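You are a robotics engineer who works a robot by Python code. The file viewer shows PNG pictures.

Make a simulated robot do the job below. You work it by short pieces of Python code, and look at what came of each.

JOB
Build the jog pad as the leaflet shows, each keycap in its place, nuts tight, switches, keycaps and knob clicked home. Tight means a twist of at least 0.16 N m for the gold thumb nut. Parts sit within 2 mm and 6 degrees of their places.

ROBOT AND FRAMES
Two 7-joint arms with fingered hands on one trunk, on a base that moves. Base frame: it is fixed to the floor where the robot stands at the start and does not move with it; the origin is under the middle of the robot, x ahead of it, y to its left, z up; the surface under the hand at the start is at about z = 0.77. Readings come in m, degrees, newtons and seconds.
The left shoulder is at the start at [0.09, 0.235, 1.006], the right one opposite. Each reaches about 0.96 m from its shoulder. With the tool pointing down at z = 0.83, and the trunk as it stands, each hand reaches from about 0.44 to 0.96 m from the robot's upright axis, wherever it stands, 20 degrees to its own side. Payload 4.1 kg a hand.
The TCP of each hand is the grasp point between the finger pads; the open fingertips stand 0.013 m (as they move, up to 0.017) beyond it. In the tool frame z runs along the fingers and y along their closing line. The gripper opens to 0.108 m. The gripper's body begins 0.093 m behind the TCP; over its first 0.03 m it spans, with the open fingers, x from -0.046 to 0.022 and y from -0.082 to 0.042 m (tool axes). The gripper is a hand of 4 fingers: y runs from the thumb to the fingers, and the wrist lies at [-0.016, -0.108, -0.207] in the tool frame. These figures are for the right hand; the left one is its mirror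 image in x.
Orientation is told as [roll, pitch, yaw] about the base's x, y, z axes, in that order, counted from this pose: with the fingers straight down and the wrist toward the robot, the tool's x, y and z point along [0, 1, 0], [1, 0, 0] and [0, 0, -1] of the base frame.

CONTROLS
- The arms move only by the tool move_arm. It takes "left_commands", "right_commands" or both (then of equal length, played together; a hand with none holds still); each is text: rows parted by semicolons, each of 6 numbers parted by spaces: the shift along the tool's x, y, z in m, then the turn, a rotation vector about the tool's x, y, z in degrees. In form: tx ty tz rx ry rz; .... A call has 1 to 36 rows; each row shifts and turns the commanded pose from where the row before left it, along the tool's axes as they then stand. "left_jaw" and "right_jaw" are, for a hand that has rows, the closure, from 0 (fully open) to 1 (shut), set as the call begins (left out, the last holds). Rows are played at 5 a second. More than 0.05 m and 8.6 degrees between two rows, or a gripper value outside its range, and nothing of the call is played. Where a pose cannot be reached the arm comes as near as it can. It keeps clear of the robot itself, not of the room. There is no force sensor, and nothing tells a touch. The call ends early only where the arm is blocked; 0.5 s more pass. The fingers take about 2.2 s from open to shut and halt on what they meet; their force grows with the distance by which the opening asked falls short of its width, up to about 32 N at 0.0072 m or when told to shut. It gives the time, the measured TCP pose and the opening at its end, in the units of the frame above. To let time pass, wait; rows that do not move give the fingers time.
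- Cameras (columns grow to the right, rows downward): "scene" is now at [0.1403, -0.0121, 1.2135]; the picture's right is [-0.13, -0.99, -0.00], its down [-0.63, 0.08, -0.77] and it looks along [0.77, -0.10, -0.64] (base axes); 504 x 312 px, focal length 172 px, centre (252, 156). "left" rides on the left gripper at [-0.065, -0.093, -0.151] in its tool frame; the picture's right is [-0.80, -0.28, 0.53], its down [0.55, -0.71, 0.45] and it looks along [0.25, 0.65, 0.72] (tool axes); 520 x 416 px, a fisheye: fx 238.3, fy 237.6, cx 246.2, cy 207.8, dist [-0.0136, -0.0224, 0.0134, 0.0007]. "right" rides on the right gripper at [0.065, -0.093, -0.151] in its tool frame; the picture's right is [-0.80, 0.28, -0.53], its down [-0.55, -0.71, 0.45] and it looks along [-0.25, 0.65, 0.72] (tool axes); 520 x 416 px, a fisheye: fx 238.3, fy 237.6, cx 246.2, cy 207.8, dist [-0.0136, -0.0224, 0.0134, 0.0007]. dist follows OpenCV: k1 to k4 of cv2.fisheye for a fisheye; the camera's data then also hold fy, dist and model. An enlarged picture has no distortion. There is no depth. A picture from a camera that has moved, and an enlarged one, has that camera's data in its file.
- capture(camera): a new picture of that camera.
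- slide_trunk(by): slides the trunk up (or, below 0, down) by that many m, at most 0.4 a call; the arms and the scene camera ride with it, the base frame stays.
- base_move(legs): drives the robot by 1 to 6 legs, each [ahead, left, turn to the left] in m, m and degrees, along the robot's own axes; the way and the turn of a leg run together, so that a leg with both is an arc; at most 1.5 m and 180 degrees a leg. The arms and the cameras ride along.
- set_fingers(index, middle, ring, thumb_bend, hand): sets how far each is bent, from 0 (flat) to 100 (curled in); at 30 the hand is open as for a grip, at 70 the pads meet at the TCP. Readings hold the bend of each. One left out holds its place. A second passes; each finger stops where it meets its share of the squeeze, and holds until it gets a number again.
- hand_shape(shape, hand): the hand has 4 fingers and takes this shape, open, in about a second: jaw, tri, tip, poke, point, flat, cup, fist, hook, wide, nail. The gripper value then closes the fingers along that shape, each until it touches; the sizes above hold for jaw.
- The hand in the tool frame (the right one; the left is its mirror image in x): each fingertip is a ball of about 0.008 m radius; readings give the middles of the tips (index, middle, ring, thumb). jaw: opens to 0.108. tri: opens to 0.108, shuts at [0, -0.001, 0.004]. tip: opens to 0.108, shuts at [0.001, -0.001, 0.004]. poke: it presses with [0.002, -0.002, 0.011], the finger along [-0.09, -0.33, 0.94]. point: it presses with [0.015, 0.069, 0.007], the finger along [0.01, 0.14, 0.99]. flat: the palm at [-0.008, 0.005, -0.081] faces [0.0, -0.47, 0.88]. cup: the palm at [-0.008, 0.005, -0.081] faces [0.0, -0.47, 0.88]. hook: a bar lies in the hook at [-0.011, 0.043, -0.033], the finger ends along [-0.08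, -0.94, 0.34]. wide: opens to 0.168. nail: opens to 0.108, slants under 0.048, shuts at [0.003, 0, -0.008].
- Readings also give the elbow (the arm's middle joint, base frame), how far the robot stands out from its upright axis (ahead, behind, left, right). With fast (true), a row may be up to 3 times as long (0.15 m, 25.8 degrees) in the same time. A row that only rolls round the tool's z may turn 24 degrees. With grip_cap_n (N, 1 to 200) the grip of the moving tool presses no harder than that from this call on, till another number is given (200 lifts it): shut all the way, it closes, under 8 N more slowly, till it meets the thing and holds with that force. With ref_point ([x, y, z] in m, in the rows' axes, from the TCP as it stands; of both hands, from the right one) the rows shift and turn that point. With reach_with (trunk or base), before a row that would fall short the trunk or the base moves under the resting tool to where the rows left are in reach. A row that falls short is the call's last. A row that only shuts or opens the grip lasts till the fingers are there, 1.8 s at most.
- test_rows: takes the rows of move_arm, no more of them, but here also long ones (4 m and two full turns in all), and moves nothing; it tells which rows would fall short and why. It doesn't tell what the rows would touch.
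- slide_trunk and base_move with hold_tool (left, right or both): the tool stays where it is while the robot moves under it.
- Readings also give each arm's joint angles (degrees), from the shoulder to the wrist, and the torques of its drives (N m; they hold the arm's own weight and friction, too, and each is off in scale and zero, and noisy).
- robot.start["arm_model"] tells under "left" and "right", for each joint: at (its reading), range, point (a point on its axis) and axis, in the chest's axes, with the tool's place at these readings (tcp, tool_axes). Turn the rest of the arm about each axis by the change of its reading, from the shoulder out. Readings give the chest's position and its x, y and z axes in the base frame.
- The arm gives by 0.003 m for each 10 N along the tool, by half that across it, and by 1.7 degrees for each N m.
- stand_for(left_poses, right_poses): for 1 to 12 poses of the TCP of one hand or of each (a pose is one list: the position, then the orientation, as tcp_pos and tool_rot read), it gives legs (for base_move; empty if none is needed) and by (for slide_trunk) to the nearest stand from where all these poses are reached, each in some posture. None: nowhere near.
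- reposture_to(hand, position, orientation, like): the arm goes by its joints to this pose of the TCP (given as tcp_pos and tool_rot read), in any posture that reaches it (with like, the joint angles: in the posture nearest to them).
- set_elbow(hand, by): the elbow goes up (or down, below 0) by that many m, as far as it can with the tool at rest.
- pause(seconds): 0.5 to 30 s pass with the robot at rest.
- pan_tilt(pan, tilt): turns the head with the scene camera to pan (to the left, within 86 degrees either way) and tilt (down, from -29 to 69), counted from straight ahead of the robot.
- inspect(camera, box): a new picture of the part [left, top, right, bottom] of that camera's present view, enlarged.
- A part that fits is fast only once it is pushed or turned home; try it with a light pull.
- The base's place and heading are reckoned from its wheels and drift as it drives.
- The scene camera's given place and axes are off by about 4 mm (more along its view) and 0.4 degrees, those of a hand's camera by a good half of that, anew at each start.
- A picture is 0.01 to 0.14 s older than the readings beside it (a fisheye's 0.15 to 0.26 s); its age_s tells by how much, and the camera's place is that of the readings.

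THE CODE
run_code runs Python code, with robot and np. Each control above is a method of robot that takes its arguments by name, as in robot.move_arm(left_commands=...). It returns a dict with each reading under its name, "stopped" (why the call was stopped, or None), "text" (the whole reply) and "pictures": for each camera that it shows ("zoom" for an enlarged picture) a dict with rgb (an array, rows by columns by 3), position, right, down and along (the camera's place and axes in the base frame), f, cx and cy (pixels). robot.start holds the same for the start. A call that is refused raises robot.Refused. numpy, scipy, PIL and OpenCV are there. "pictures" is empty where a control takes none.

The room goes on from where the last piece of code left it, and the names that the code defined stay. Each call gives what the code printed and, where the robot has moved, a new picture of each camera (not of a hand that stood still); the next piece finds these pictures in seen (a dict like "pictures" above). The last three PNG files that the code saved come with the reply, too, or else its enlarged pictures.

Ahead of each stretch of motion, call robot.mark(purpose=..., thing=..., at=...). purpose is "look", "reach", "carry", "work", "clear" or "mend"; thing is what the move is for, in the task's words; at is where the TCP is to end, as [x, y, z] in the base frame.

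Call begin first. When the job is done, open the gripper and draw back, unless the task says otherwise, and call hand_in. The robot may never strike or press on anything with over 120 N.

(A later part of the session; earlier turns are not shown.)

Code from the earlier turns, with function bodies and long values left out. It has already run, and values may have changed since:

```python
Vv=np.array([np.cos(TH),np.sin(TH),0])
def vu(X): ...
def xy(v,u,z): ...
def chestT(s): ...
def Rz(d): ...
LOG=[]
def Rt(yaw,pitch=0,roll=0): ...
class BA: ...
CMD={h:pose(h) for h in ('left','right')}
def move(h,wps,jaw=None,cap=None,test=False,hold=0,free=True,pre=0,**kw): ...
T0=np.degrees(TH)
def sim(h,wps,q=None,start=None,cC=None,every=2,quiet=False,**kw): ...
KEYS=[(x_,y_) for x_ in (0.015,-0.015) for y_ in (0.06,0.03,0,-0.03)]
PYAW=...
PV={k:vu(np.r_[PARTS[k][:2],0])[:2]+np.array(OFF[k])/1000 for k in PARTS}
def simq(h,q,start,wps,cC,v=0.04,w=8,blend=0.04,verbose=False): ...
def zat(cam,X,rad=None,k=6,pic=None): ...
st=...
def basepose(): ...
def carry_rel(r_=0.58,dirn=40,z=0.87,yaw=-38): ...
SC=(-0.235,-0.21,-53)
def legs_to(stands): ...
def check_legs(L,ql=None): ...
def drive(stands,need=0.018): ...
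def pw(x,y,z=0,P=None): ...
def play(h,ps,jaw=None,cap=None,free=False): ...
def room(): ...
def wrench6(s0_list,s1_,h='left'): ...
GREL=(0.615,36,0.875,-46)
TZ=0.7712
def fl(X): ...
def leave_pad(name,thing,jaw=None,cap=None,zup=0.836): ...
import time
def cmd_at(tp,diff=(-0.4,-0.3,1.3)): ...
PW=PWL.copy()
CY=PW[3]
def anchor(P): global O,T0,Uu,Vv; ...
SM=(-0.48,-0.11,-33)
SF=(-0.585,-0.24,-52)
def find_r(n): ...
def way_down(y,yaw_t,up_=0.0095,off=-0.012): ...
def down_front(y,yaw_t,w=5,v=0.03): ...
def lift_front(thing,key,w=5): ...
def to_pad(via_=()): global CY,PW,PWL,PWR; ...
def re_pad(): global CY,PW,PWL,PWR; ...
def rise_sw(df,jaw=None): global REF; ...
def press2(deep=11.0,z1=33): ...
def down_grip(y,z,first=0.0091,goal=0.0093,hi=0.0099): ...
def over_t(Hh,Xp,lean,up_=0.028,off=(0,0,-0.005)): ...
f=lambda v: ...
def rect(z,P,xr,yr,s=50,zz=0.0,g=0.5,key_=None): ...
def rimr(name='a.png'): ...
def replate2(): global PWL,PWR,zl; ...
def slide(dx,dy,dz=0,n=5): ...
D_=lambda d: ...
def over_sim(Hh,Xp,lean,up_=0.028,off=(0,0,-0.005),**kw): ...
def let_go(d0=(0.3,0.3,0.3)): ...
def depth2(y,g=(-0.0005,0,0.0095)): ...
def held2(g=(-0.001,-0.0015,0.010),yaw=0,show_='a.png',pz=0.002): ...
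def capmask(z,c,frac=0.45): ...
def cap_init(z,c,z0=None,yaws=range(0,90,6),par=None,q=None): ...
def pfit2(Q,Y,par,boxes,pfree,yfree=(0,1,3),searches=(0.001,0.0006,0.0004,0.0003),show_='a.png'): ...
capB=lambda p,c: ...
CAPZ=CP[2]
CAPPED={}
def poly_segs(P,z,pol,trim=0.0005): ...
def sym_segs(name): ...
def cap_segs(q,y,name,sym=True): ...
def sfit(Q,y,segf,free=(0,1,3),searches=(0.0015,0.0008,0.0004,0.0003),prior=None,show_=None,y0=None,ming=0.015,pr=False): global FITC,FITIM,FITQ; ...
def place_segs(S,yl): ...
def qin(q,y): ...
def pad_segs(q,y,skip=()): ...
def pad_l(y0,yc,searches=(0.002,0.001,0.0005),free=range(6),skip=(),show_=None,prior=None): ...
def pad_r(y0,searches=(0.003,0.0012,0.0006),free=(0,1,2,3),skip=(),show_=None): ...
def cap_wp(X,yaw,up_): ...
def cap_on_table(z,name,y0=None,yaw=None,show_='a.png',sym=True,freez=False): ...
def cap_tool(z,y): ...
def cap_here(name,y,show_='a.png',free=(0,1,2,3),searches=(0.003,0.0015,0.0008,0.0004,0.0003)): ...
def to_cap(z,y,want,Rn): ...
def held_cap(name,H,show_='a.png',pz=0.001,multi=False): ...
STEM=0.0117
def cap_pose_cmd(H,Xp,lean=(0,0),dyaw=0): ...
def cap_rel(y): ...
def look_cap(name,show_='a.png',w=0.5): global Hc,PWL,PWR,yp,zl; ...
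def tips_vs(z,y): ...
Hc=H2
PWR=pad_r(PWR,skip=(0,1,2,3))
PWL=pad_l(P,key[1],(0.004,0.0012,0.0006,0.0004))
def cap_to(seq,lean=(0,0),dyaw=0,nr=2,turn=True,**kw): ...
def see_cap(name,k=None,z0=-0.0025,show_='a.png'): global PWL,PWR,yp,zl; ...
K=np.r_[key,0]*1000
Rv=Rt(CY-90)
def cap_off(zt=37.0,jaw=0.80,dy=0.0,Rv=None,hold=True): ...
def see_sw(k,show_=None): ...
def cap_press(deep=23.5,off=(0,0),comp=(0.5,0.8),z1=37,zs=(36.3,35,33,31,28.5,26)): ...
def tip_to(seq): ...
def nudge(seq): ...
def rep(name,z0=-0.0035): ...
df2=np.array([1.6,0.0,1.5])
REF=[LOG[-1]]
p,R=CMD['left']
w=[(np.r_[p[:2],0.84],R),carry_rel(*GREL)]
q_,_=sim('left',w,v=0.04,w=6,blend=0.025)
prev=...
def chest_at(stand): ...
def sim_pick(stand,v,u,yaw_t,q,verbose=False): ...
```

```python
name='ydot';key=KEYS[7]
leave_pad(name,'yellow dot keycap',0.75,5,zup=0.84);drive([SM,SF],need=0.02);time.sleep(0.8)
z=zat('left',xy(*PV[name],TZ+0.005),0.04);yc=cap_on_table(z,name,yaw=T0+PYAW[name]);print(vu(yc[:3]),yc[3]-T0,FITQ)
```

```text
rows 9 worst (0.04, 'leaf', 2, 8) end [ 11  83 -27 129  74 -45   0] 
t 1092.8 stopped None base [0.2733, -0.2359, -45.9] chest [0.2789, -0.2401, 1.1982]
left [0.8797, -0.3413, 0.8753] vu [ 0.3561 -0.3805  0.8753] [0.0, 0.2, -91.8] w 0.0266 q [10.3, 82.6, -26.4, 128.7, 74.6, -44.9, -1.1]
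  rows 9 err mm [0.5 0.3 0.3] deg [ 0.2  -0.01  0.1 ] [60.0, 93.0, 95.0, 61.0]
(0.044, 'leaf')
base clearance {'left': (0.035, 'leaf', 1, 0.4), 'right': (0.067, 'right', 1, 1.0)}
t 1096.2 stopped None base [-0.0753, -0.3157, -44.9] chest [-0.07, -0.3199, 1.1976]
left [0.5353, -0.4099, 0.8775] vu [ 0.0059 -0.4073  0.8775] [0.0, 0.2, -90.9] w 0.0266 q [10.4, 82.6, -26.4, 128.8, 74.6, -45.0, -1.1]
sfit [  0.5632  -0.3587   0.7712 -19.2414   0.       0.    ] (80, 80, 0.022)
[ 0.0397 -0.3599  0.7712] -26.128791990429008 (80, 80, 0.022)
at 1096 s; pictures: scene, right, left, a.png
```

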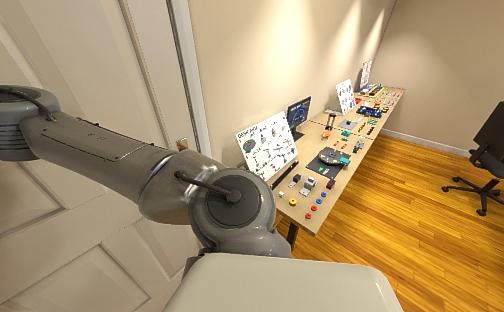

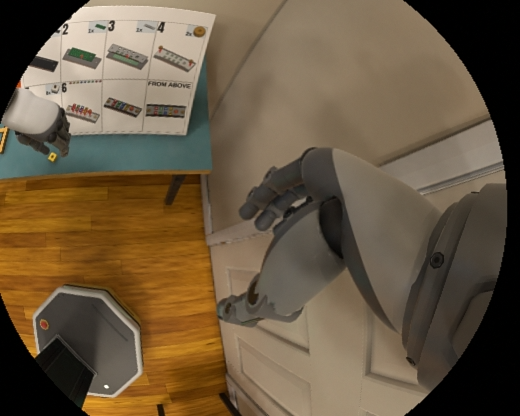

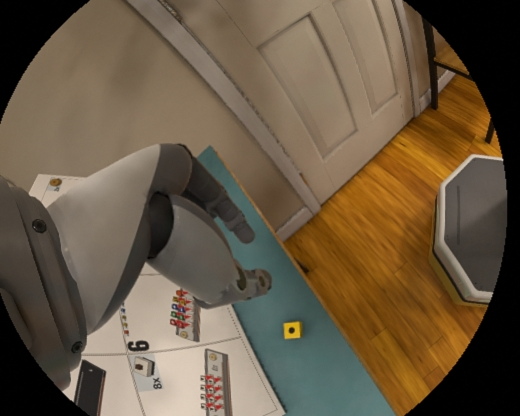

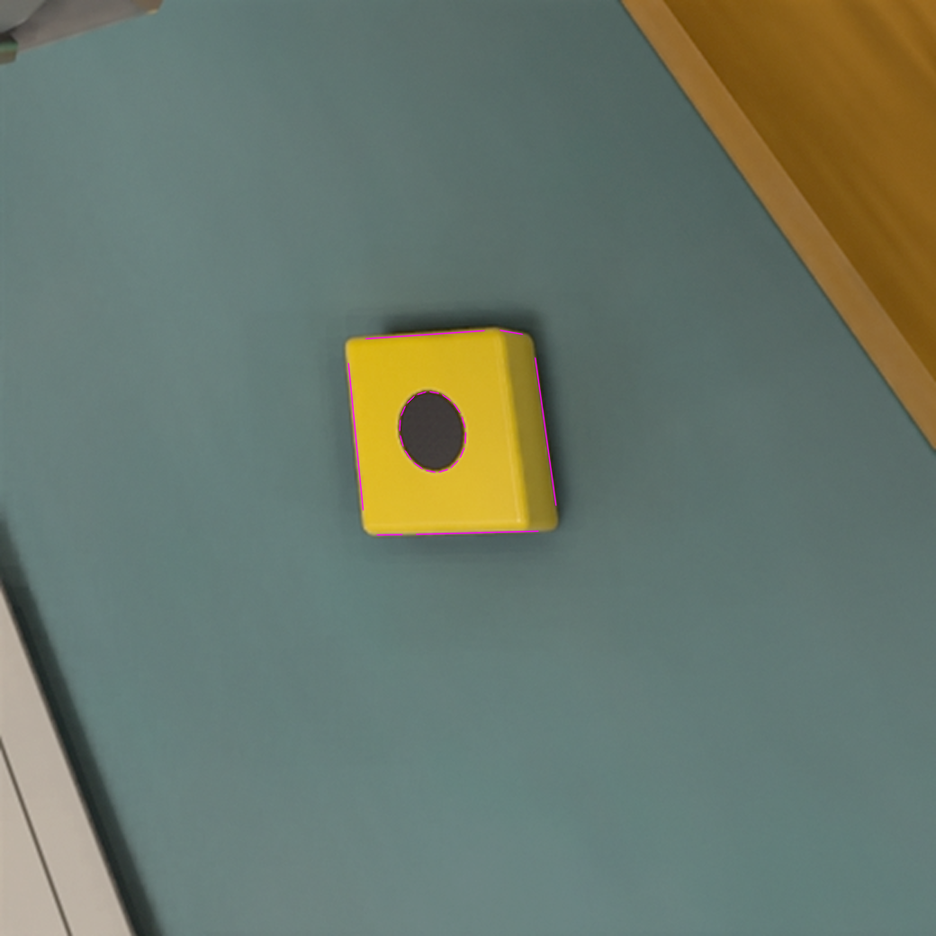

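```python
WC=np.array([0.0,-0.0005,0.003])
def cap_down(y,yaw_t,up_=0.010,off=-0.012,step=90,jaw=None,go=True,w_=6):
    R=Rt(y[3]-step*round((y[3]-T0-yaw_t)/step) if step==90 else y[3]+90-180*round((y[3]+90-T0-yaw_t)/180));X=y[:3]+[0,0,CAPZ]-R@WC
    w=[(X+[0,0,0.05]+Vv*off*1.5,R),(X+[0,0,0.025]+Vv*off*0.3,R),(X+[0,0,up_],R)]
    sim('left',w,v=0.04,w=w_,blend=0.02,quiet=True)
    if go: robot.mark(purpose='reach',thing=THING[name],at=fl(X));move('left',w,v=0.04,w=w_,blend=0.02,free=False,jaw=jaw,cap=5)
def cap_grip(z,y,want=WC,dz=0.0):
    global yc,Hc,REF
    a=cap_tool(z,y)[2];Rn=Rz(a)@CMD['left'][1];pn,Rn=to_cap(z,y,want,Rn);pn=pn+[0,0,dz];p0,R0=CMD['left'];REF=[LOG[-1]];print('step',np.round((pn-p0)*1000,1),'turn %.1f'%a)
    play('left',[(np.r_[(p0+(pn-p0)*s)[:2],p0[2]+(pn[2]-p0[2])*t],Rz(a*s)@R0) for s,t in ((0.6,0.3),(1,0.7),(1,0.92),(1,1))])
    time.sleep(0.2);yc,z=cap_here(name,y);print('  tips',tips_vs(z,yc),'F',np.round(wrench6(REF,st)[0][:3],1));return z
THING=dict(ydot='yellow dot keycap',bluep='blue plus keycap',bluem='blue minus keycap',greenp='green plus keycap',greenm='green minus keycap',redp='red plus keycap',redm='red minus keycap',knob='knob')
cap_down(yc,-117);time.sleep(0.3);yc,z=cap_here(name,yc);print(tips_vs(z,yc),room())
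```

```text
rows 7 worst (0.047, 'leaf', 2, 6) end [ 10  79 -29 113  98 -47 -45] 
t 1098.1 stopped None base [-0.0752, -0.3155, -44.8] chest [-0.0676, -0.318, 1.1971]
left [0.5618, -0.3579, 0.7933] vu [ 0.0385 -0.3589  0.7933] [-0.1, -0.2, -109.2] w 0.0266 q [9.1, 78.8, -28.4, 113.1, 98.3, -47.4, -45.9]
  rows 7 err mm [-1.2  1.3 -0.8] deg [-0.16  0.16  0.04] [60.0, 93.0, 95.0, 61.0]
sfit [  0.5621  -0.3563   0.7712 -19.2577   0.       0.    ] (65, 65, 0.015)
  top in tool: by size [ 0.7 -2.3 12.2] by table [ 0.8 -2.2 12.3] yaw -0.1 (65, 65, 0.01) cmd z-TZ 22.9
[[-0.6, -24.1, 18.1], [-0.1, 19.5, 19.0]] (0.043, 'leaf')
at 1098 s; pictures: scene, left, a.png
```

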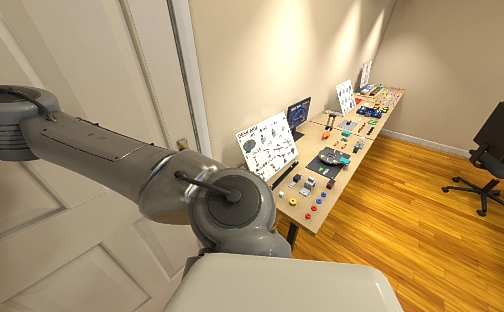

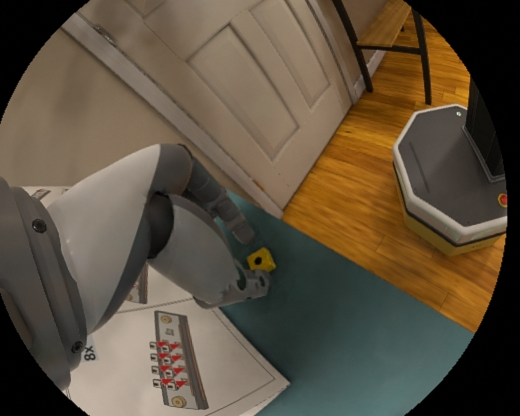

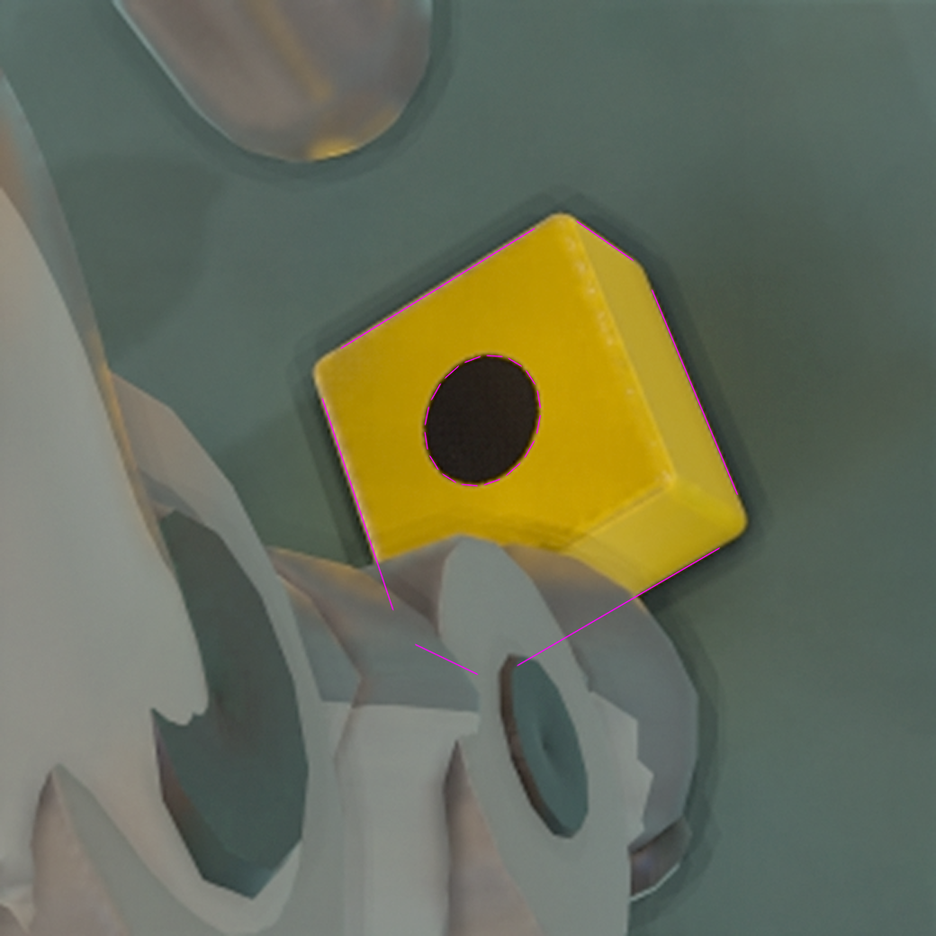

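```python
z=cap_grip(z,yc,dz=-0.0003)
```

```text
step [ 1.2  1.4 -9.5] turn -0.1
t 1099.1 stopped None base [-0.0752, -0.3155, -44.8] chest [-0.0675, -0.318, 1.1971]
left [0.5637, -0.3561, 0.7832] vu [ 0.0406 -0.3573  0.7832] [-0.1, -0.1, -109.2] w 0.0266 q [8.9, 77.9, -28.8, 112.1, 97.8, -47.3, -46.8]
  rows 4 err mm [-0.5  1.7 -1.3] deg [-0.06  0.13  0.17] [60.0, 93.0, 95.0, 61.0]
sfit [  0.563   -0.3548   0.7712 -18.2564   0.       0.    ] (75, 56, 0.068)
  top in tool: by size [-0.5 -0.2  3.7] by table [-1.2 -1.2  2. ] yaw -0.2 (75, 73, 0.012) cmd z-TZ 13.3
  tips [[1.0, -22.4, 8.8], [1.3, 21.2, 9.8]] F [-0.3  0.1  0.5]
at 1099 s; pictures: scene, left, a.png
```

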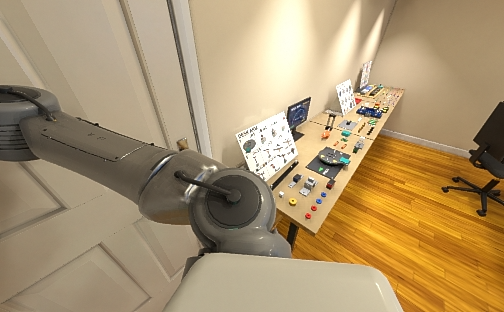

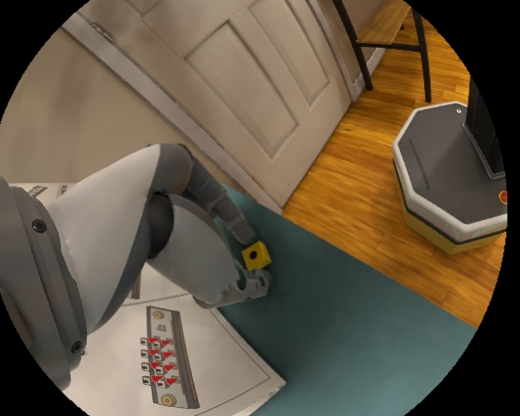

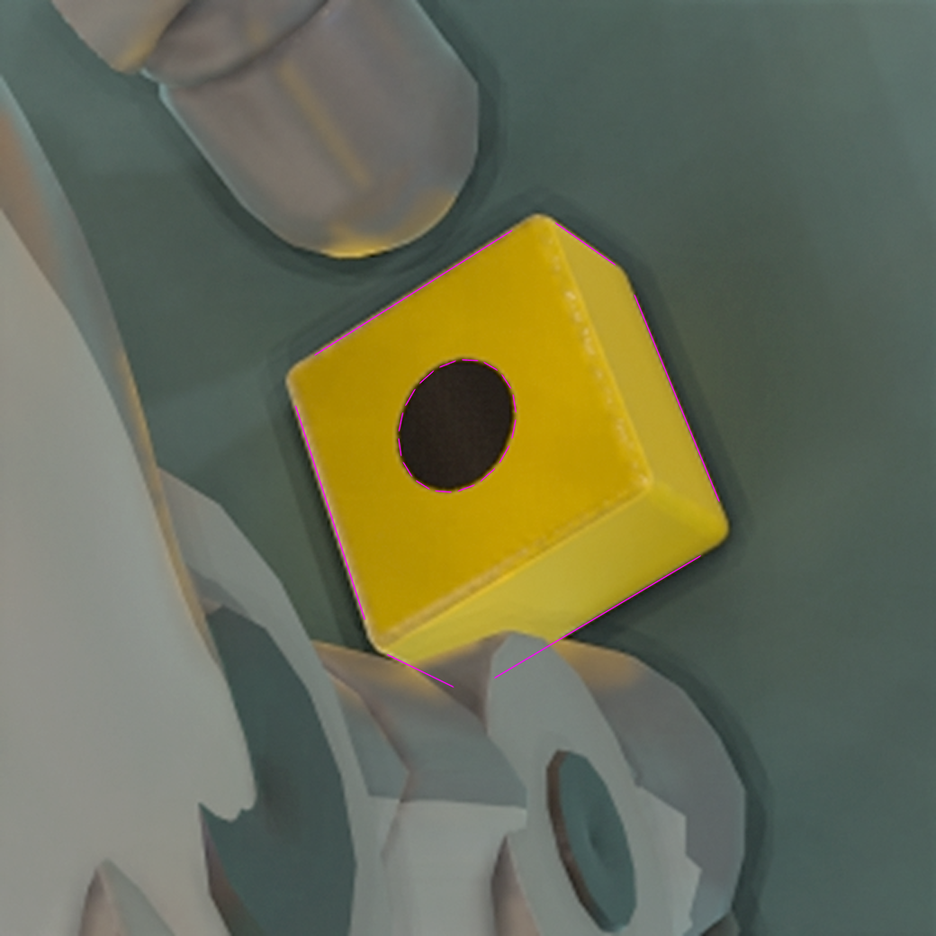

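```python
def cap_take(dz=-0.6,lift=6):
    global Hc,yc,z
    p0,R0=CMD['left'];p1=p0+[0,0,dz/1000]
    play('left',[(p1,R0)]*5,jaw=1.0,cap=5);print(st['left_fingertips'][0],st['left_fingertips'][3],'F',np.round(wrench6(REF,st)[0][:3],1))
    yc,z=cap_here(name,yc);Hc=cap_tool(z,yc)[:2];print('  tips',tips_vs(z,yc))
def cap_lift(lift=6):
    global Hc,z
    p0,R0=CMD['left'];robot.mark(purpose='carry',thing=THING[name],at=fl(pw(*key,0.022)))
    play('left',[(p0+[0,0,d*lift/6000],R0) for d in (1.5,3.5,6)]);time.sleep(0.2)
    y_,Hc,z=held_cap(name,Hc,multi=True);print('  tips',tips_vs(z,y_),'above table %.1f'%((y_[2]-TZ)*1000))
cap_take()
```

```text
t 1101.0 stopped None base [-0.0752, -0.3155, -44.8] chest [-0.0676, -0.318, 1.1971]
left [0.5635, -0.3562, 0.7834] vu [ 0.0404 -0.3574  0.7834] [-0.1, -0.2, -109.2] w 0.0125 q [8.9, 77.9, -28.8, 112.1, 97.8, -47.3, -46.7]
  rows 5 err mm [-0.7  1.6 -0.5] deg [-0.16  0.16  0.17] [64.0, 99.0, 100.0, 66.0]
[0.0, 0.015, 0.0039] [-0.0006, -0.0147, 0.0026] F [-0.8  0.3  0.5]
sfit [  0.5632  -0.3553   0.7712 -19.5786   0.       0.    ] (50, 45, 0.021)
  top in tool: by size [-0.5 -0.7  2.8] by table [-0.7 -1.   2.2] yaw -0.4 (50, 46, 0.011) cmd z-TZ 12.7
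  tips [[0.7, -15.8, 8.5], [-0.1, 13.9, 9.9]]
at 1101 s; pictures: scene, left, a.png
```

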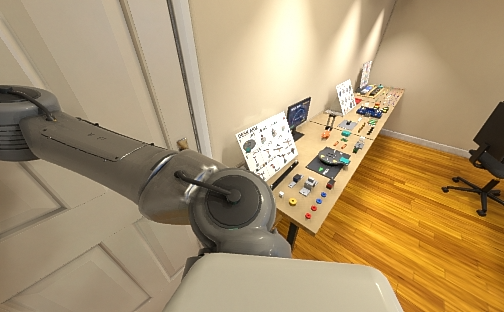

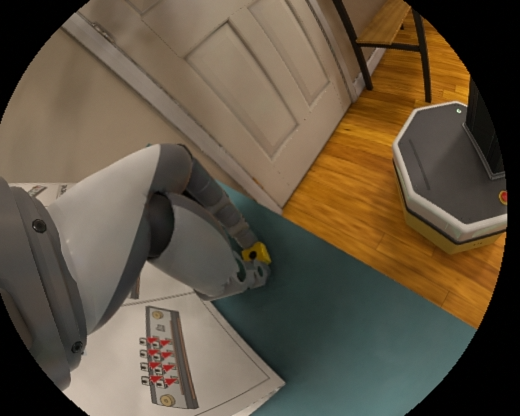

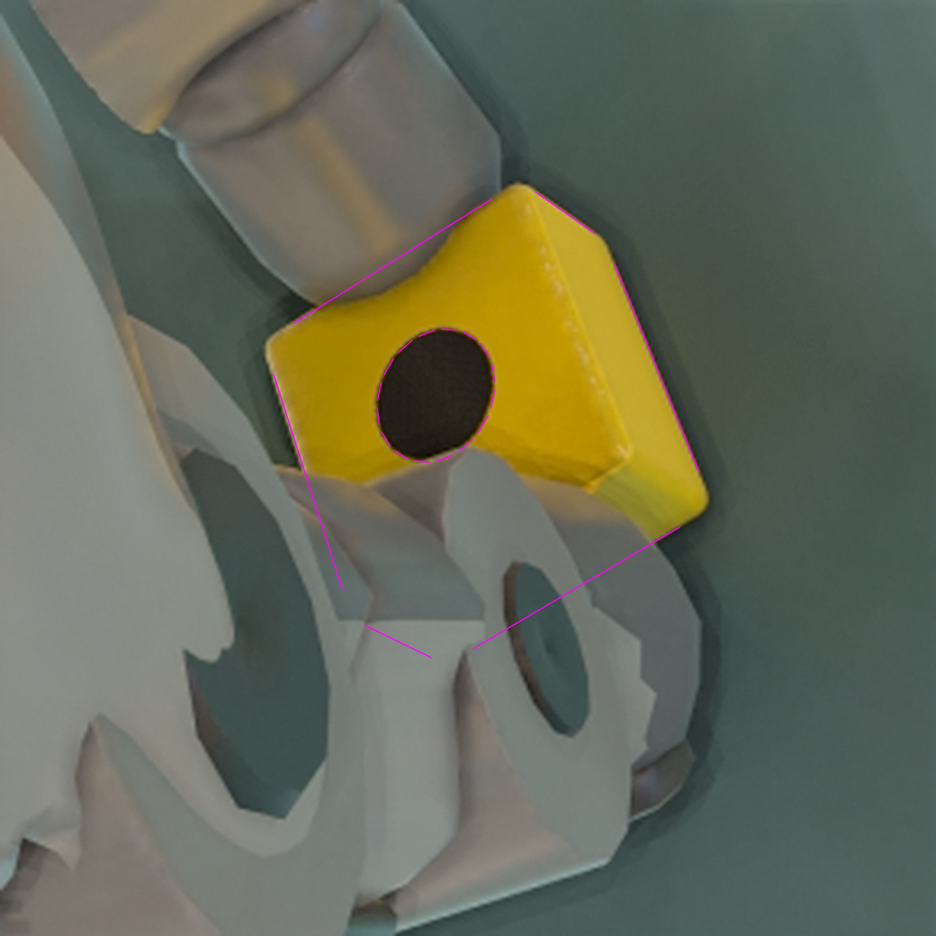

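```python
cap_lift()
```

```text
t 1102.0 stopped None base [-0.0752, -0.3155, -44.8] chest [-0.0676, -0.318, 1.1971]
left [0.5638, -0.3572, 0.7884] vu [ 0.0405 -0.3584  0.7884] [-0.1, -0.2, -109.2] w 0.0124 q [9.0, 78.4, -28.4, 112.5, 98.3, -47.5, -46.5]
  rows 3 err mm [-0.4  0.6 -1.5] deg [-0.16  0.16  0.17] [64.0, 99.0, 100.0, 66.0]
  top in tool [-0.6 -0.7  2.8] yaw -0.1 axis in tool [0.  0.2] (56, 52, 0.014) tips [[0.0, 15.0, 3.9], [-0.6, -14.7, 2.6]]
  tips [[0.6, -15.7, 8.9], [-0.1, 14.0, 10.1]] above table 6.3
at 1102 s; pictures: scene, left, a.png
```

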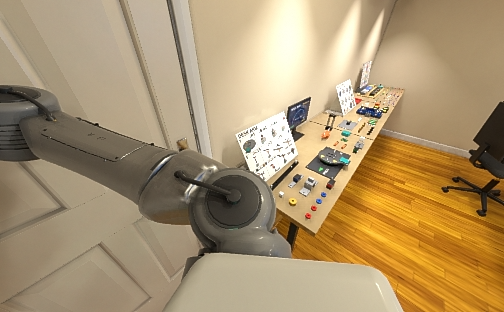

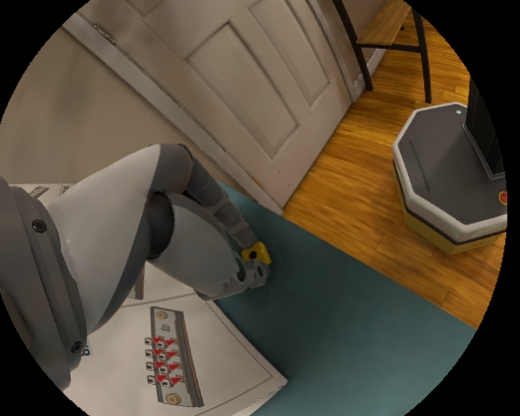

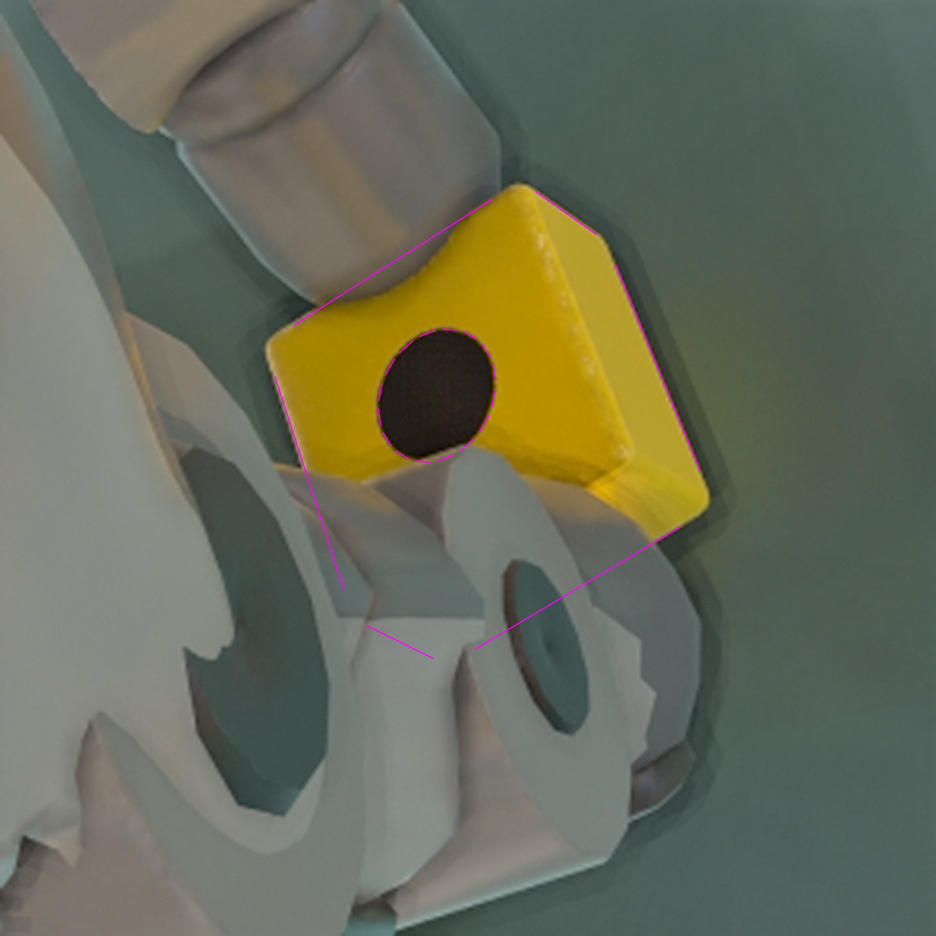

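```python
lift_front(THING[name],key);time.sleep(0.3);y_,Hc,z=held_cap(name,Hc)
```

```text
rows 7 worst (0.05, 'leaf', 2, 0) end [ 11  83 -28 130  73 -45   1] 
t 1103.8 stopped None base [-0.0752, -0.3155, -44.8] chest [-0.0678, -0.3181, 1.1971]
left [0.533, -0.4078, 0.8751] vu [ 0.0039 -0.405   0.8751] [0.2, -0.2, -91.0] w 0.0135 q [9.9, 82.8, -26.8, 129.1, 73.8, -43.9, -0.7]
  rows 7 err mm [0.4 1.8 0.1] deg [-0.2 -0.2 -0.2] [64.0, 100.0, 100.0, 65.0]
(0.112, 'leaf')
  top in tool [-0.5 -0.7  3. ] yaw -0.2 axis in tool [-0.  -0.7] (55, 51, 0.012) tips [[0.0, 15.0, 3.9], [-0.6, -14.7, 2.6]]
at 1104 s; pictures: scene, left, a.png
```

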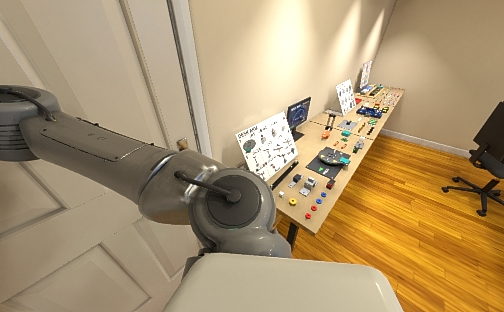

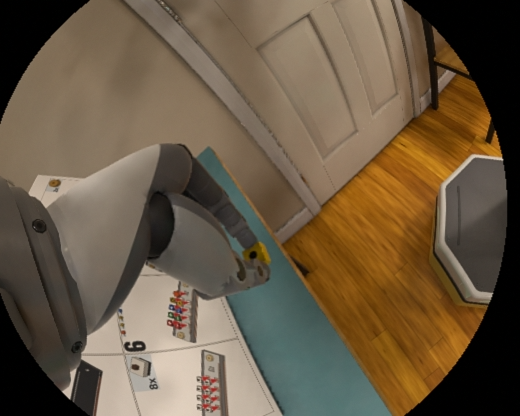

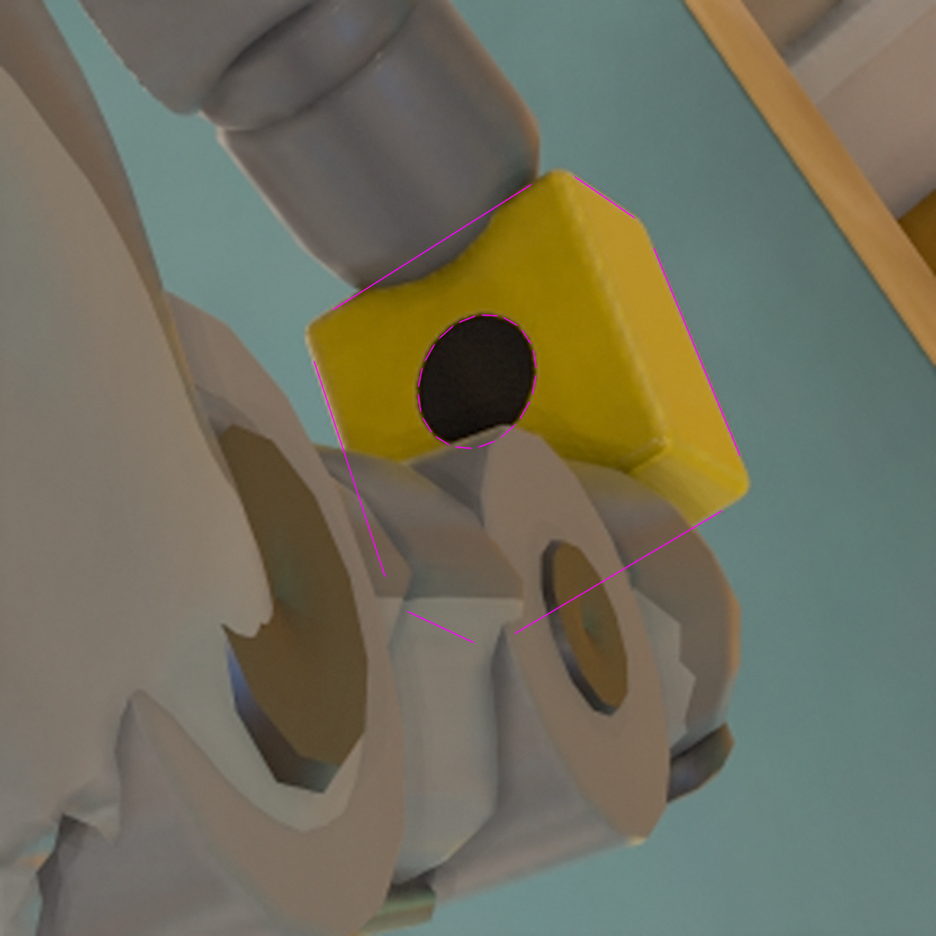

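```python
def to_pad2(via_=()):
    global PWR,PW,PWL,CY
    drive(list(via_)+[SC],need=0.02);time.sleep(0.6);P=PW.copy();P[4:]=0;P[2]=0.787
    P=pad_r(P,(0.012,0.006,0.003,0.0015),free=(0,1,3));PWR=pad_r(P,(0.003,0.0012,0.0006),show_='b.png');print('moved',np.round((PWR-PW)[:4]*[1000,1000,1000,1],1),FITQ)
    o=np.array(robot.capture(camera='right')['pictures']['right']['position']);PW=PWR.copy();PW[:3]=o+(PW[:3]-o)*(0.788-o[2])/(PW[2]-o[2])*0.5+(PW[:3]-o)*0.5;PW[2]=0.788;PWL=PW.copy();CY=PW[3];anchor(PW)
to_pad2([SM]);y_,Hc,z=held_cap(name,Hc)
```

```text
base clearance {'left': (0.032, 'leaf', 1, 0.9), 'right': (0.067, 'right', 0, 0.0)}
t 1107.5 stopped None base [0.2798, -0.2455, -46.5] chest [0.2834, -0.2477, 1.1976]
left [0.8819, -0.3559, 0.8748] vu [ 0.3565 -0.3953  0.8748] [0.2, -0.2, -92.8] w 0.0128 q [9.9, 82.8, -26.7, 129.1, 73.9, -43.9, -0.9]
moved [-0.5 -0.7  0.6 -0.2] (1361, 916, 0.103)
anchor [ 0.4824 -0.0051  0.    ] 6.66
  top in tool [-0.4 -0.7  2.9] yaw -0.1 axis in tool [0.  0.3] (57, 52, 0.012) tips [[0.0, 15.0, 3.9], [-0.6, -14.7, 2.6]]
at 1108 s; pictures: scene, right, left, b.png, a.png
```

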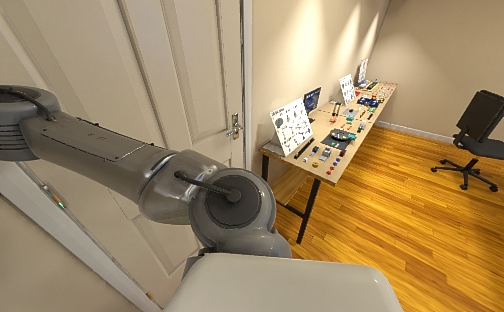

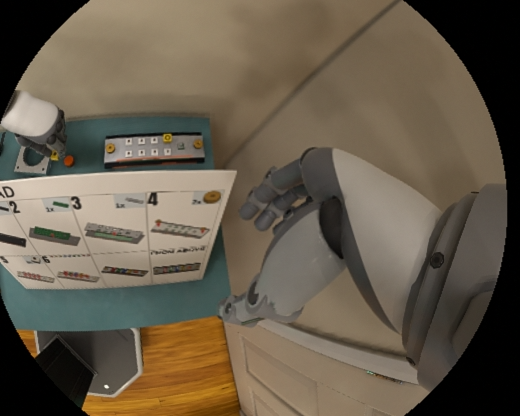

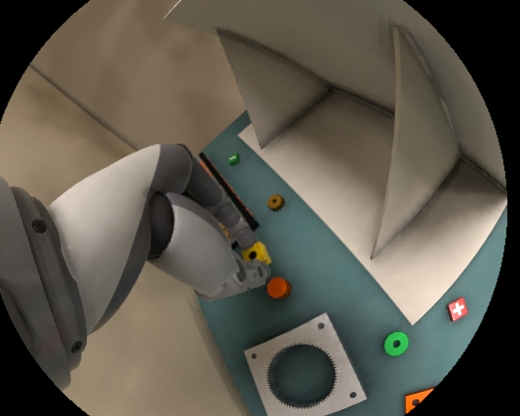

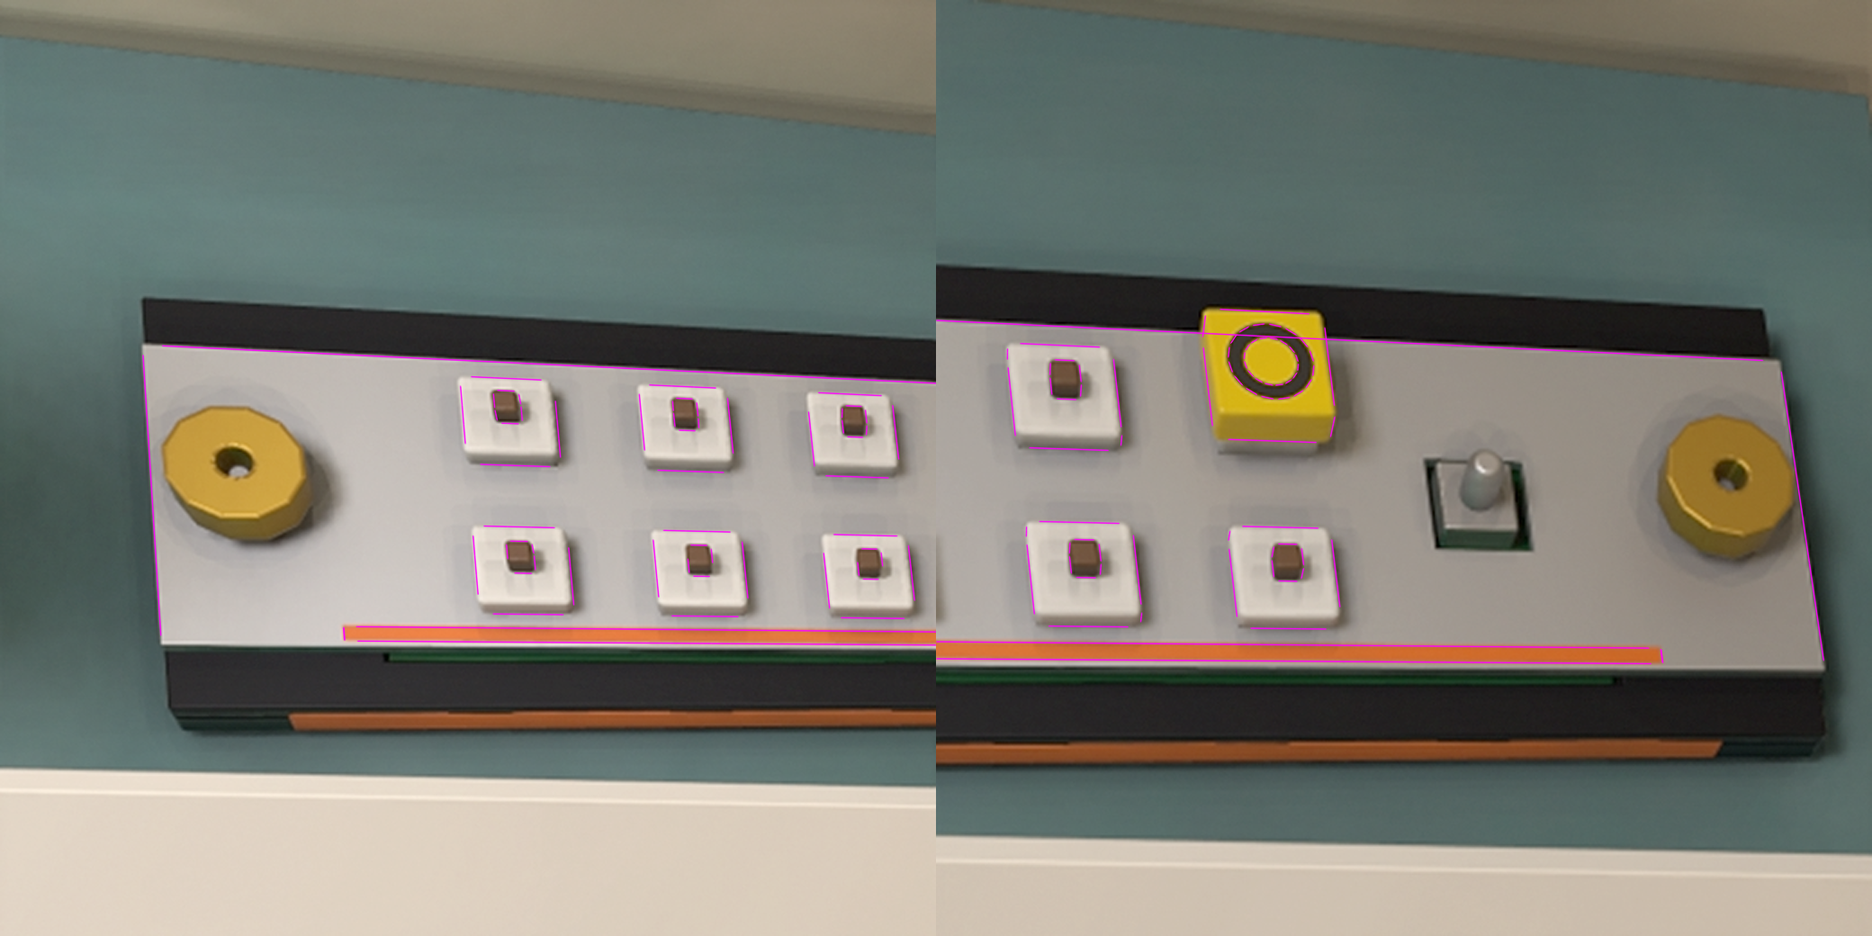

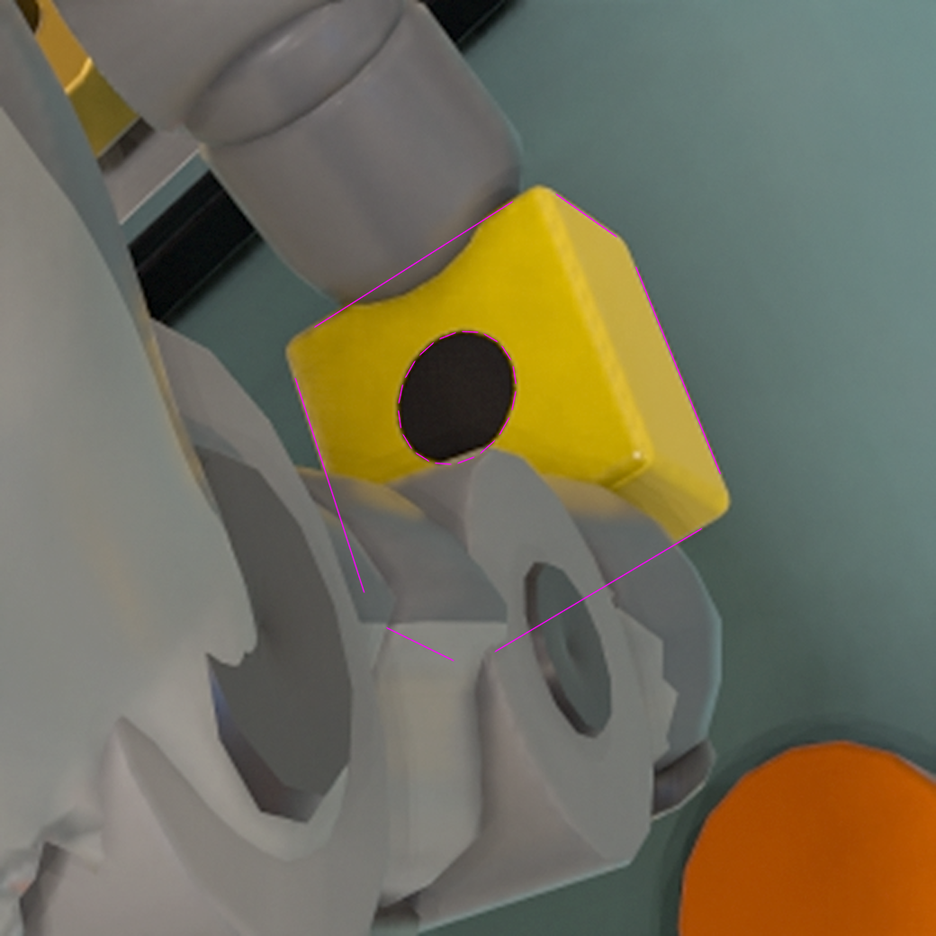

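```python
def cap_over(h=0.0045,lean=(0,0),df=(1.7,0.1,1.6),off=(0,0),go=True):
    global REF
    pg,Rg=cap_pose_cmd(Hc,[key[0]+off[0]/1000,key[1]+off[1]/1000,STEM+h],lean);pg=pg-Rz(CY)@np.array(df)/1000;My=Rz(CY)[:,1]
    wp=[(pg+[0,0,0.026]+My*0.03,Rg),(pg+[0,0,0.012]+My*0.002,Rg),(pg,Rg)];sim('left',wp,v=0.035,w=5,blend=0.015,quiet=True)
    if go:
        move('left',wp,v=0.035,w=5,blend=0.015,free=False);REF=[LOG[-1]];time.sleep(0.5);look_cap(name);print(room())
cap_over()
```

```text
rows 10 worst (0.041, 'leaf', 2, 0) end [ 39  46 -43  95  53 -57  12] 
t 1110.0 stopped None base [0.2797, -0.2454, -46.5] chest [0.2841, -0.2477, 1.1968]
left [0.9372, -0.5942, 0.8138] vu [ 0.3834 -0.6379  0.8138] [-0.4, -0.4, -80.8] w 0.0128 q [39.0, 46.8, -43.0, 95.5, 53.7, -56.6, 11.1]
  rows 10 err mm [-1.5 -0.7 -1.5] deg [-0.21  0.37 -0.14] [64.0, 100.0, 100.0, 66.0]
  CAP [-2.84  1.01  3.52] yaw 0.6 axis [ 0.6 -2.1] | mono [-2.95  1.17  3.79] (56, 50, 0.024) right dx,dy [-0.05 -0.24] (69, 45, 0.093) dz -0.55 top in tool [-0.2 -0.5  3.2] pad (831, 763, 0.066)
  F [0. 0. 0.] tips [[-17.5, -44.9, 24.4], [-18.1, -15.2, 25.7]]
  tool in plate [-17.51 -29.86  28.3 ] cmd [-16.28 -30.77  27.34] diff [-1.22  0.92  0.96] PWL [ 1.62 -2.39 -1.32] [ 9.27 -0.11 -0.31]
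(0.053, 'leaf')
at 1110 s; pictures: scene, left, a.png
```

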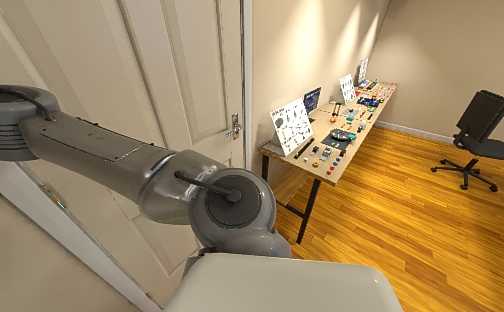

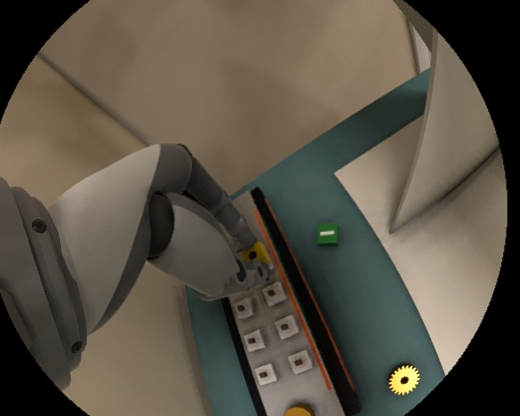

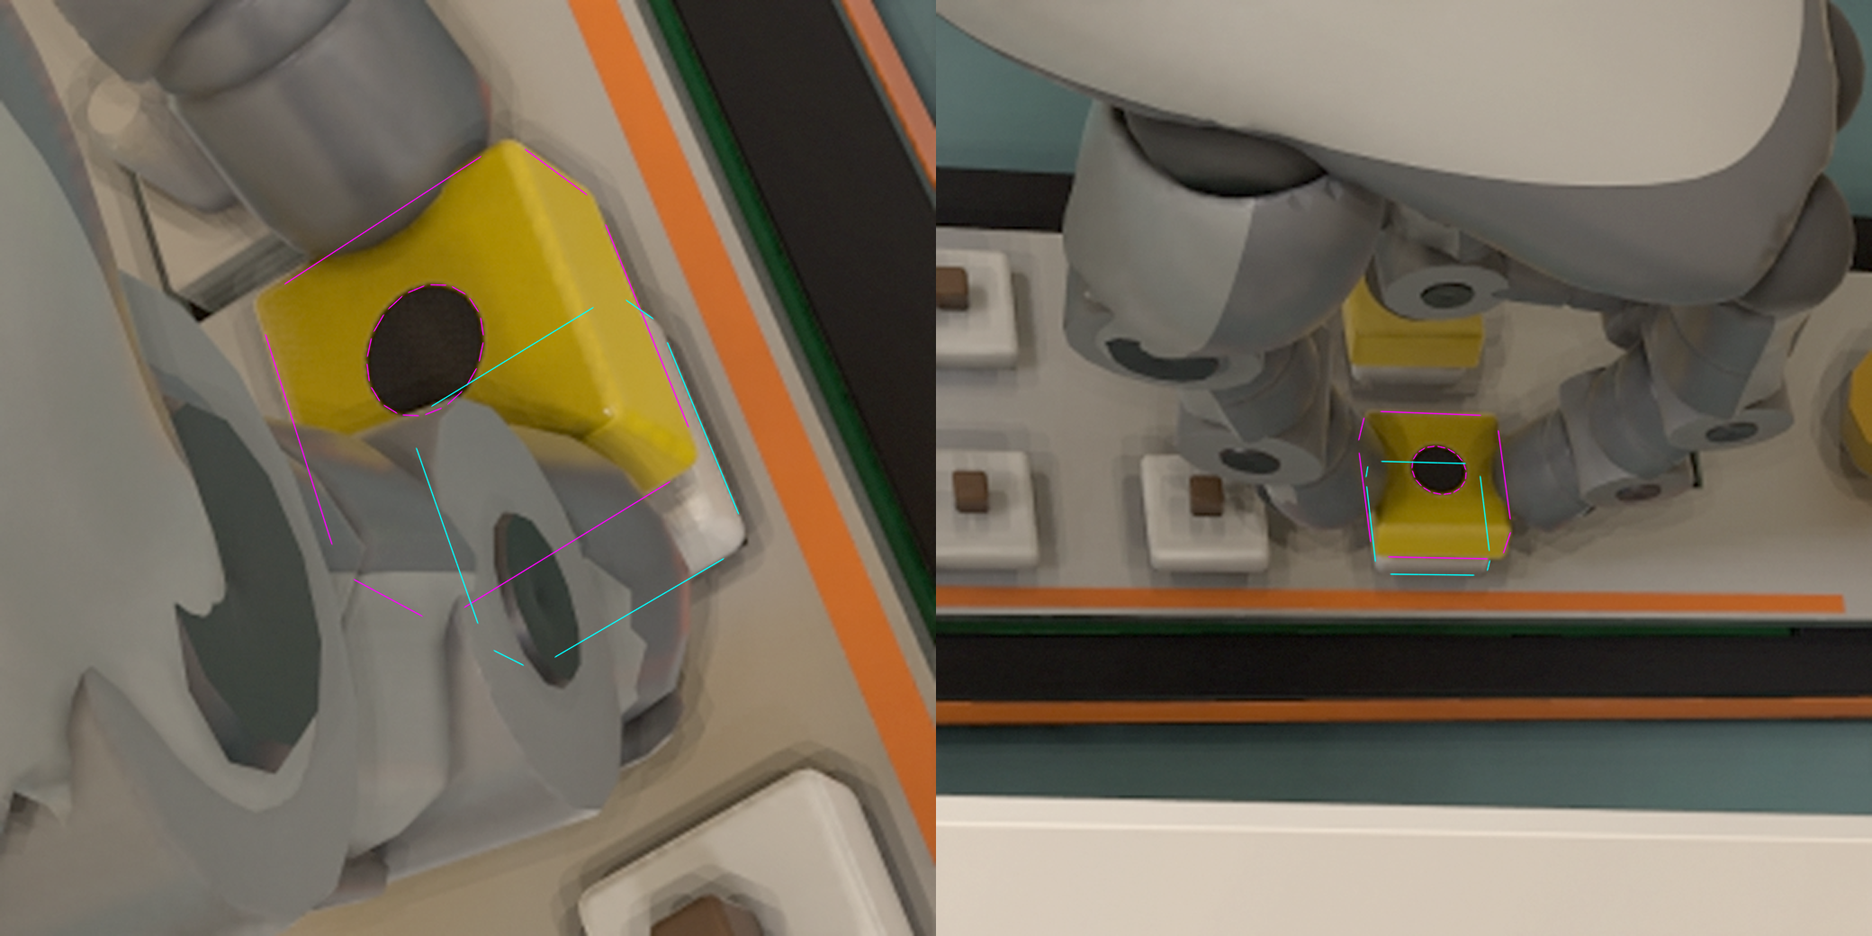

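```python
cap_to([(-1.7,0.6,2.7),(-0.7,0.25,1.9),(-0.2,0.05,1.2),(-0.1,0.0,0.8)],lean=(0.3,-1.0),nr=3);time.sleep(0.4);look_cap(name)
```

```text
t 1111.3 stopped None base [0.2797, -0.2454, -46.5] chest [0.2841, -0.2479, 1.1968]
left [0.9399, -0.5948, 0.8133] vu [ 0.386  -0.6388  0.8133] [0.2, -1.4, -81.4] w 0.0124 q [38.6, 46.8, -42.9, 95.3, 53.3, -55.3, 10.1]
  rows 4 err mm [-1.5 -1.   0.7] deg [-0.03  0.05 -0.19] [64.0, 100.0, 100.0, 66.0]
  CAP [ 0.36 -1.01  0.79] yaw -0.7 axis [-0.2  1.3] | mono [ 0.26 -0.85  1.06] (55, 49, 0.019) right dx,dy [-0.1  -0.25] (68, 51, 0.036) dz -0.54 top in tool [-0.2 -0.5  3.4] pad (808, 737, 0.071)
  F [0.6 1.2 2.1] tips [[-14.7, -46.3, 22.2], [-15.0, -16.6, 22.9]]
  tool in plate [-14.52 -31.23  25.76] cmd [-13.61 -31.53  24.64] diff [-0.91  0.3   1.12] PWL [ 0.41 -0.26 -1.45] [ 9.23 -0.   -0.02]
at 1111 s; pictures: scene, a.png
```

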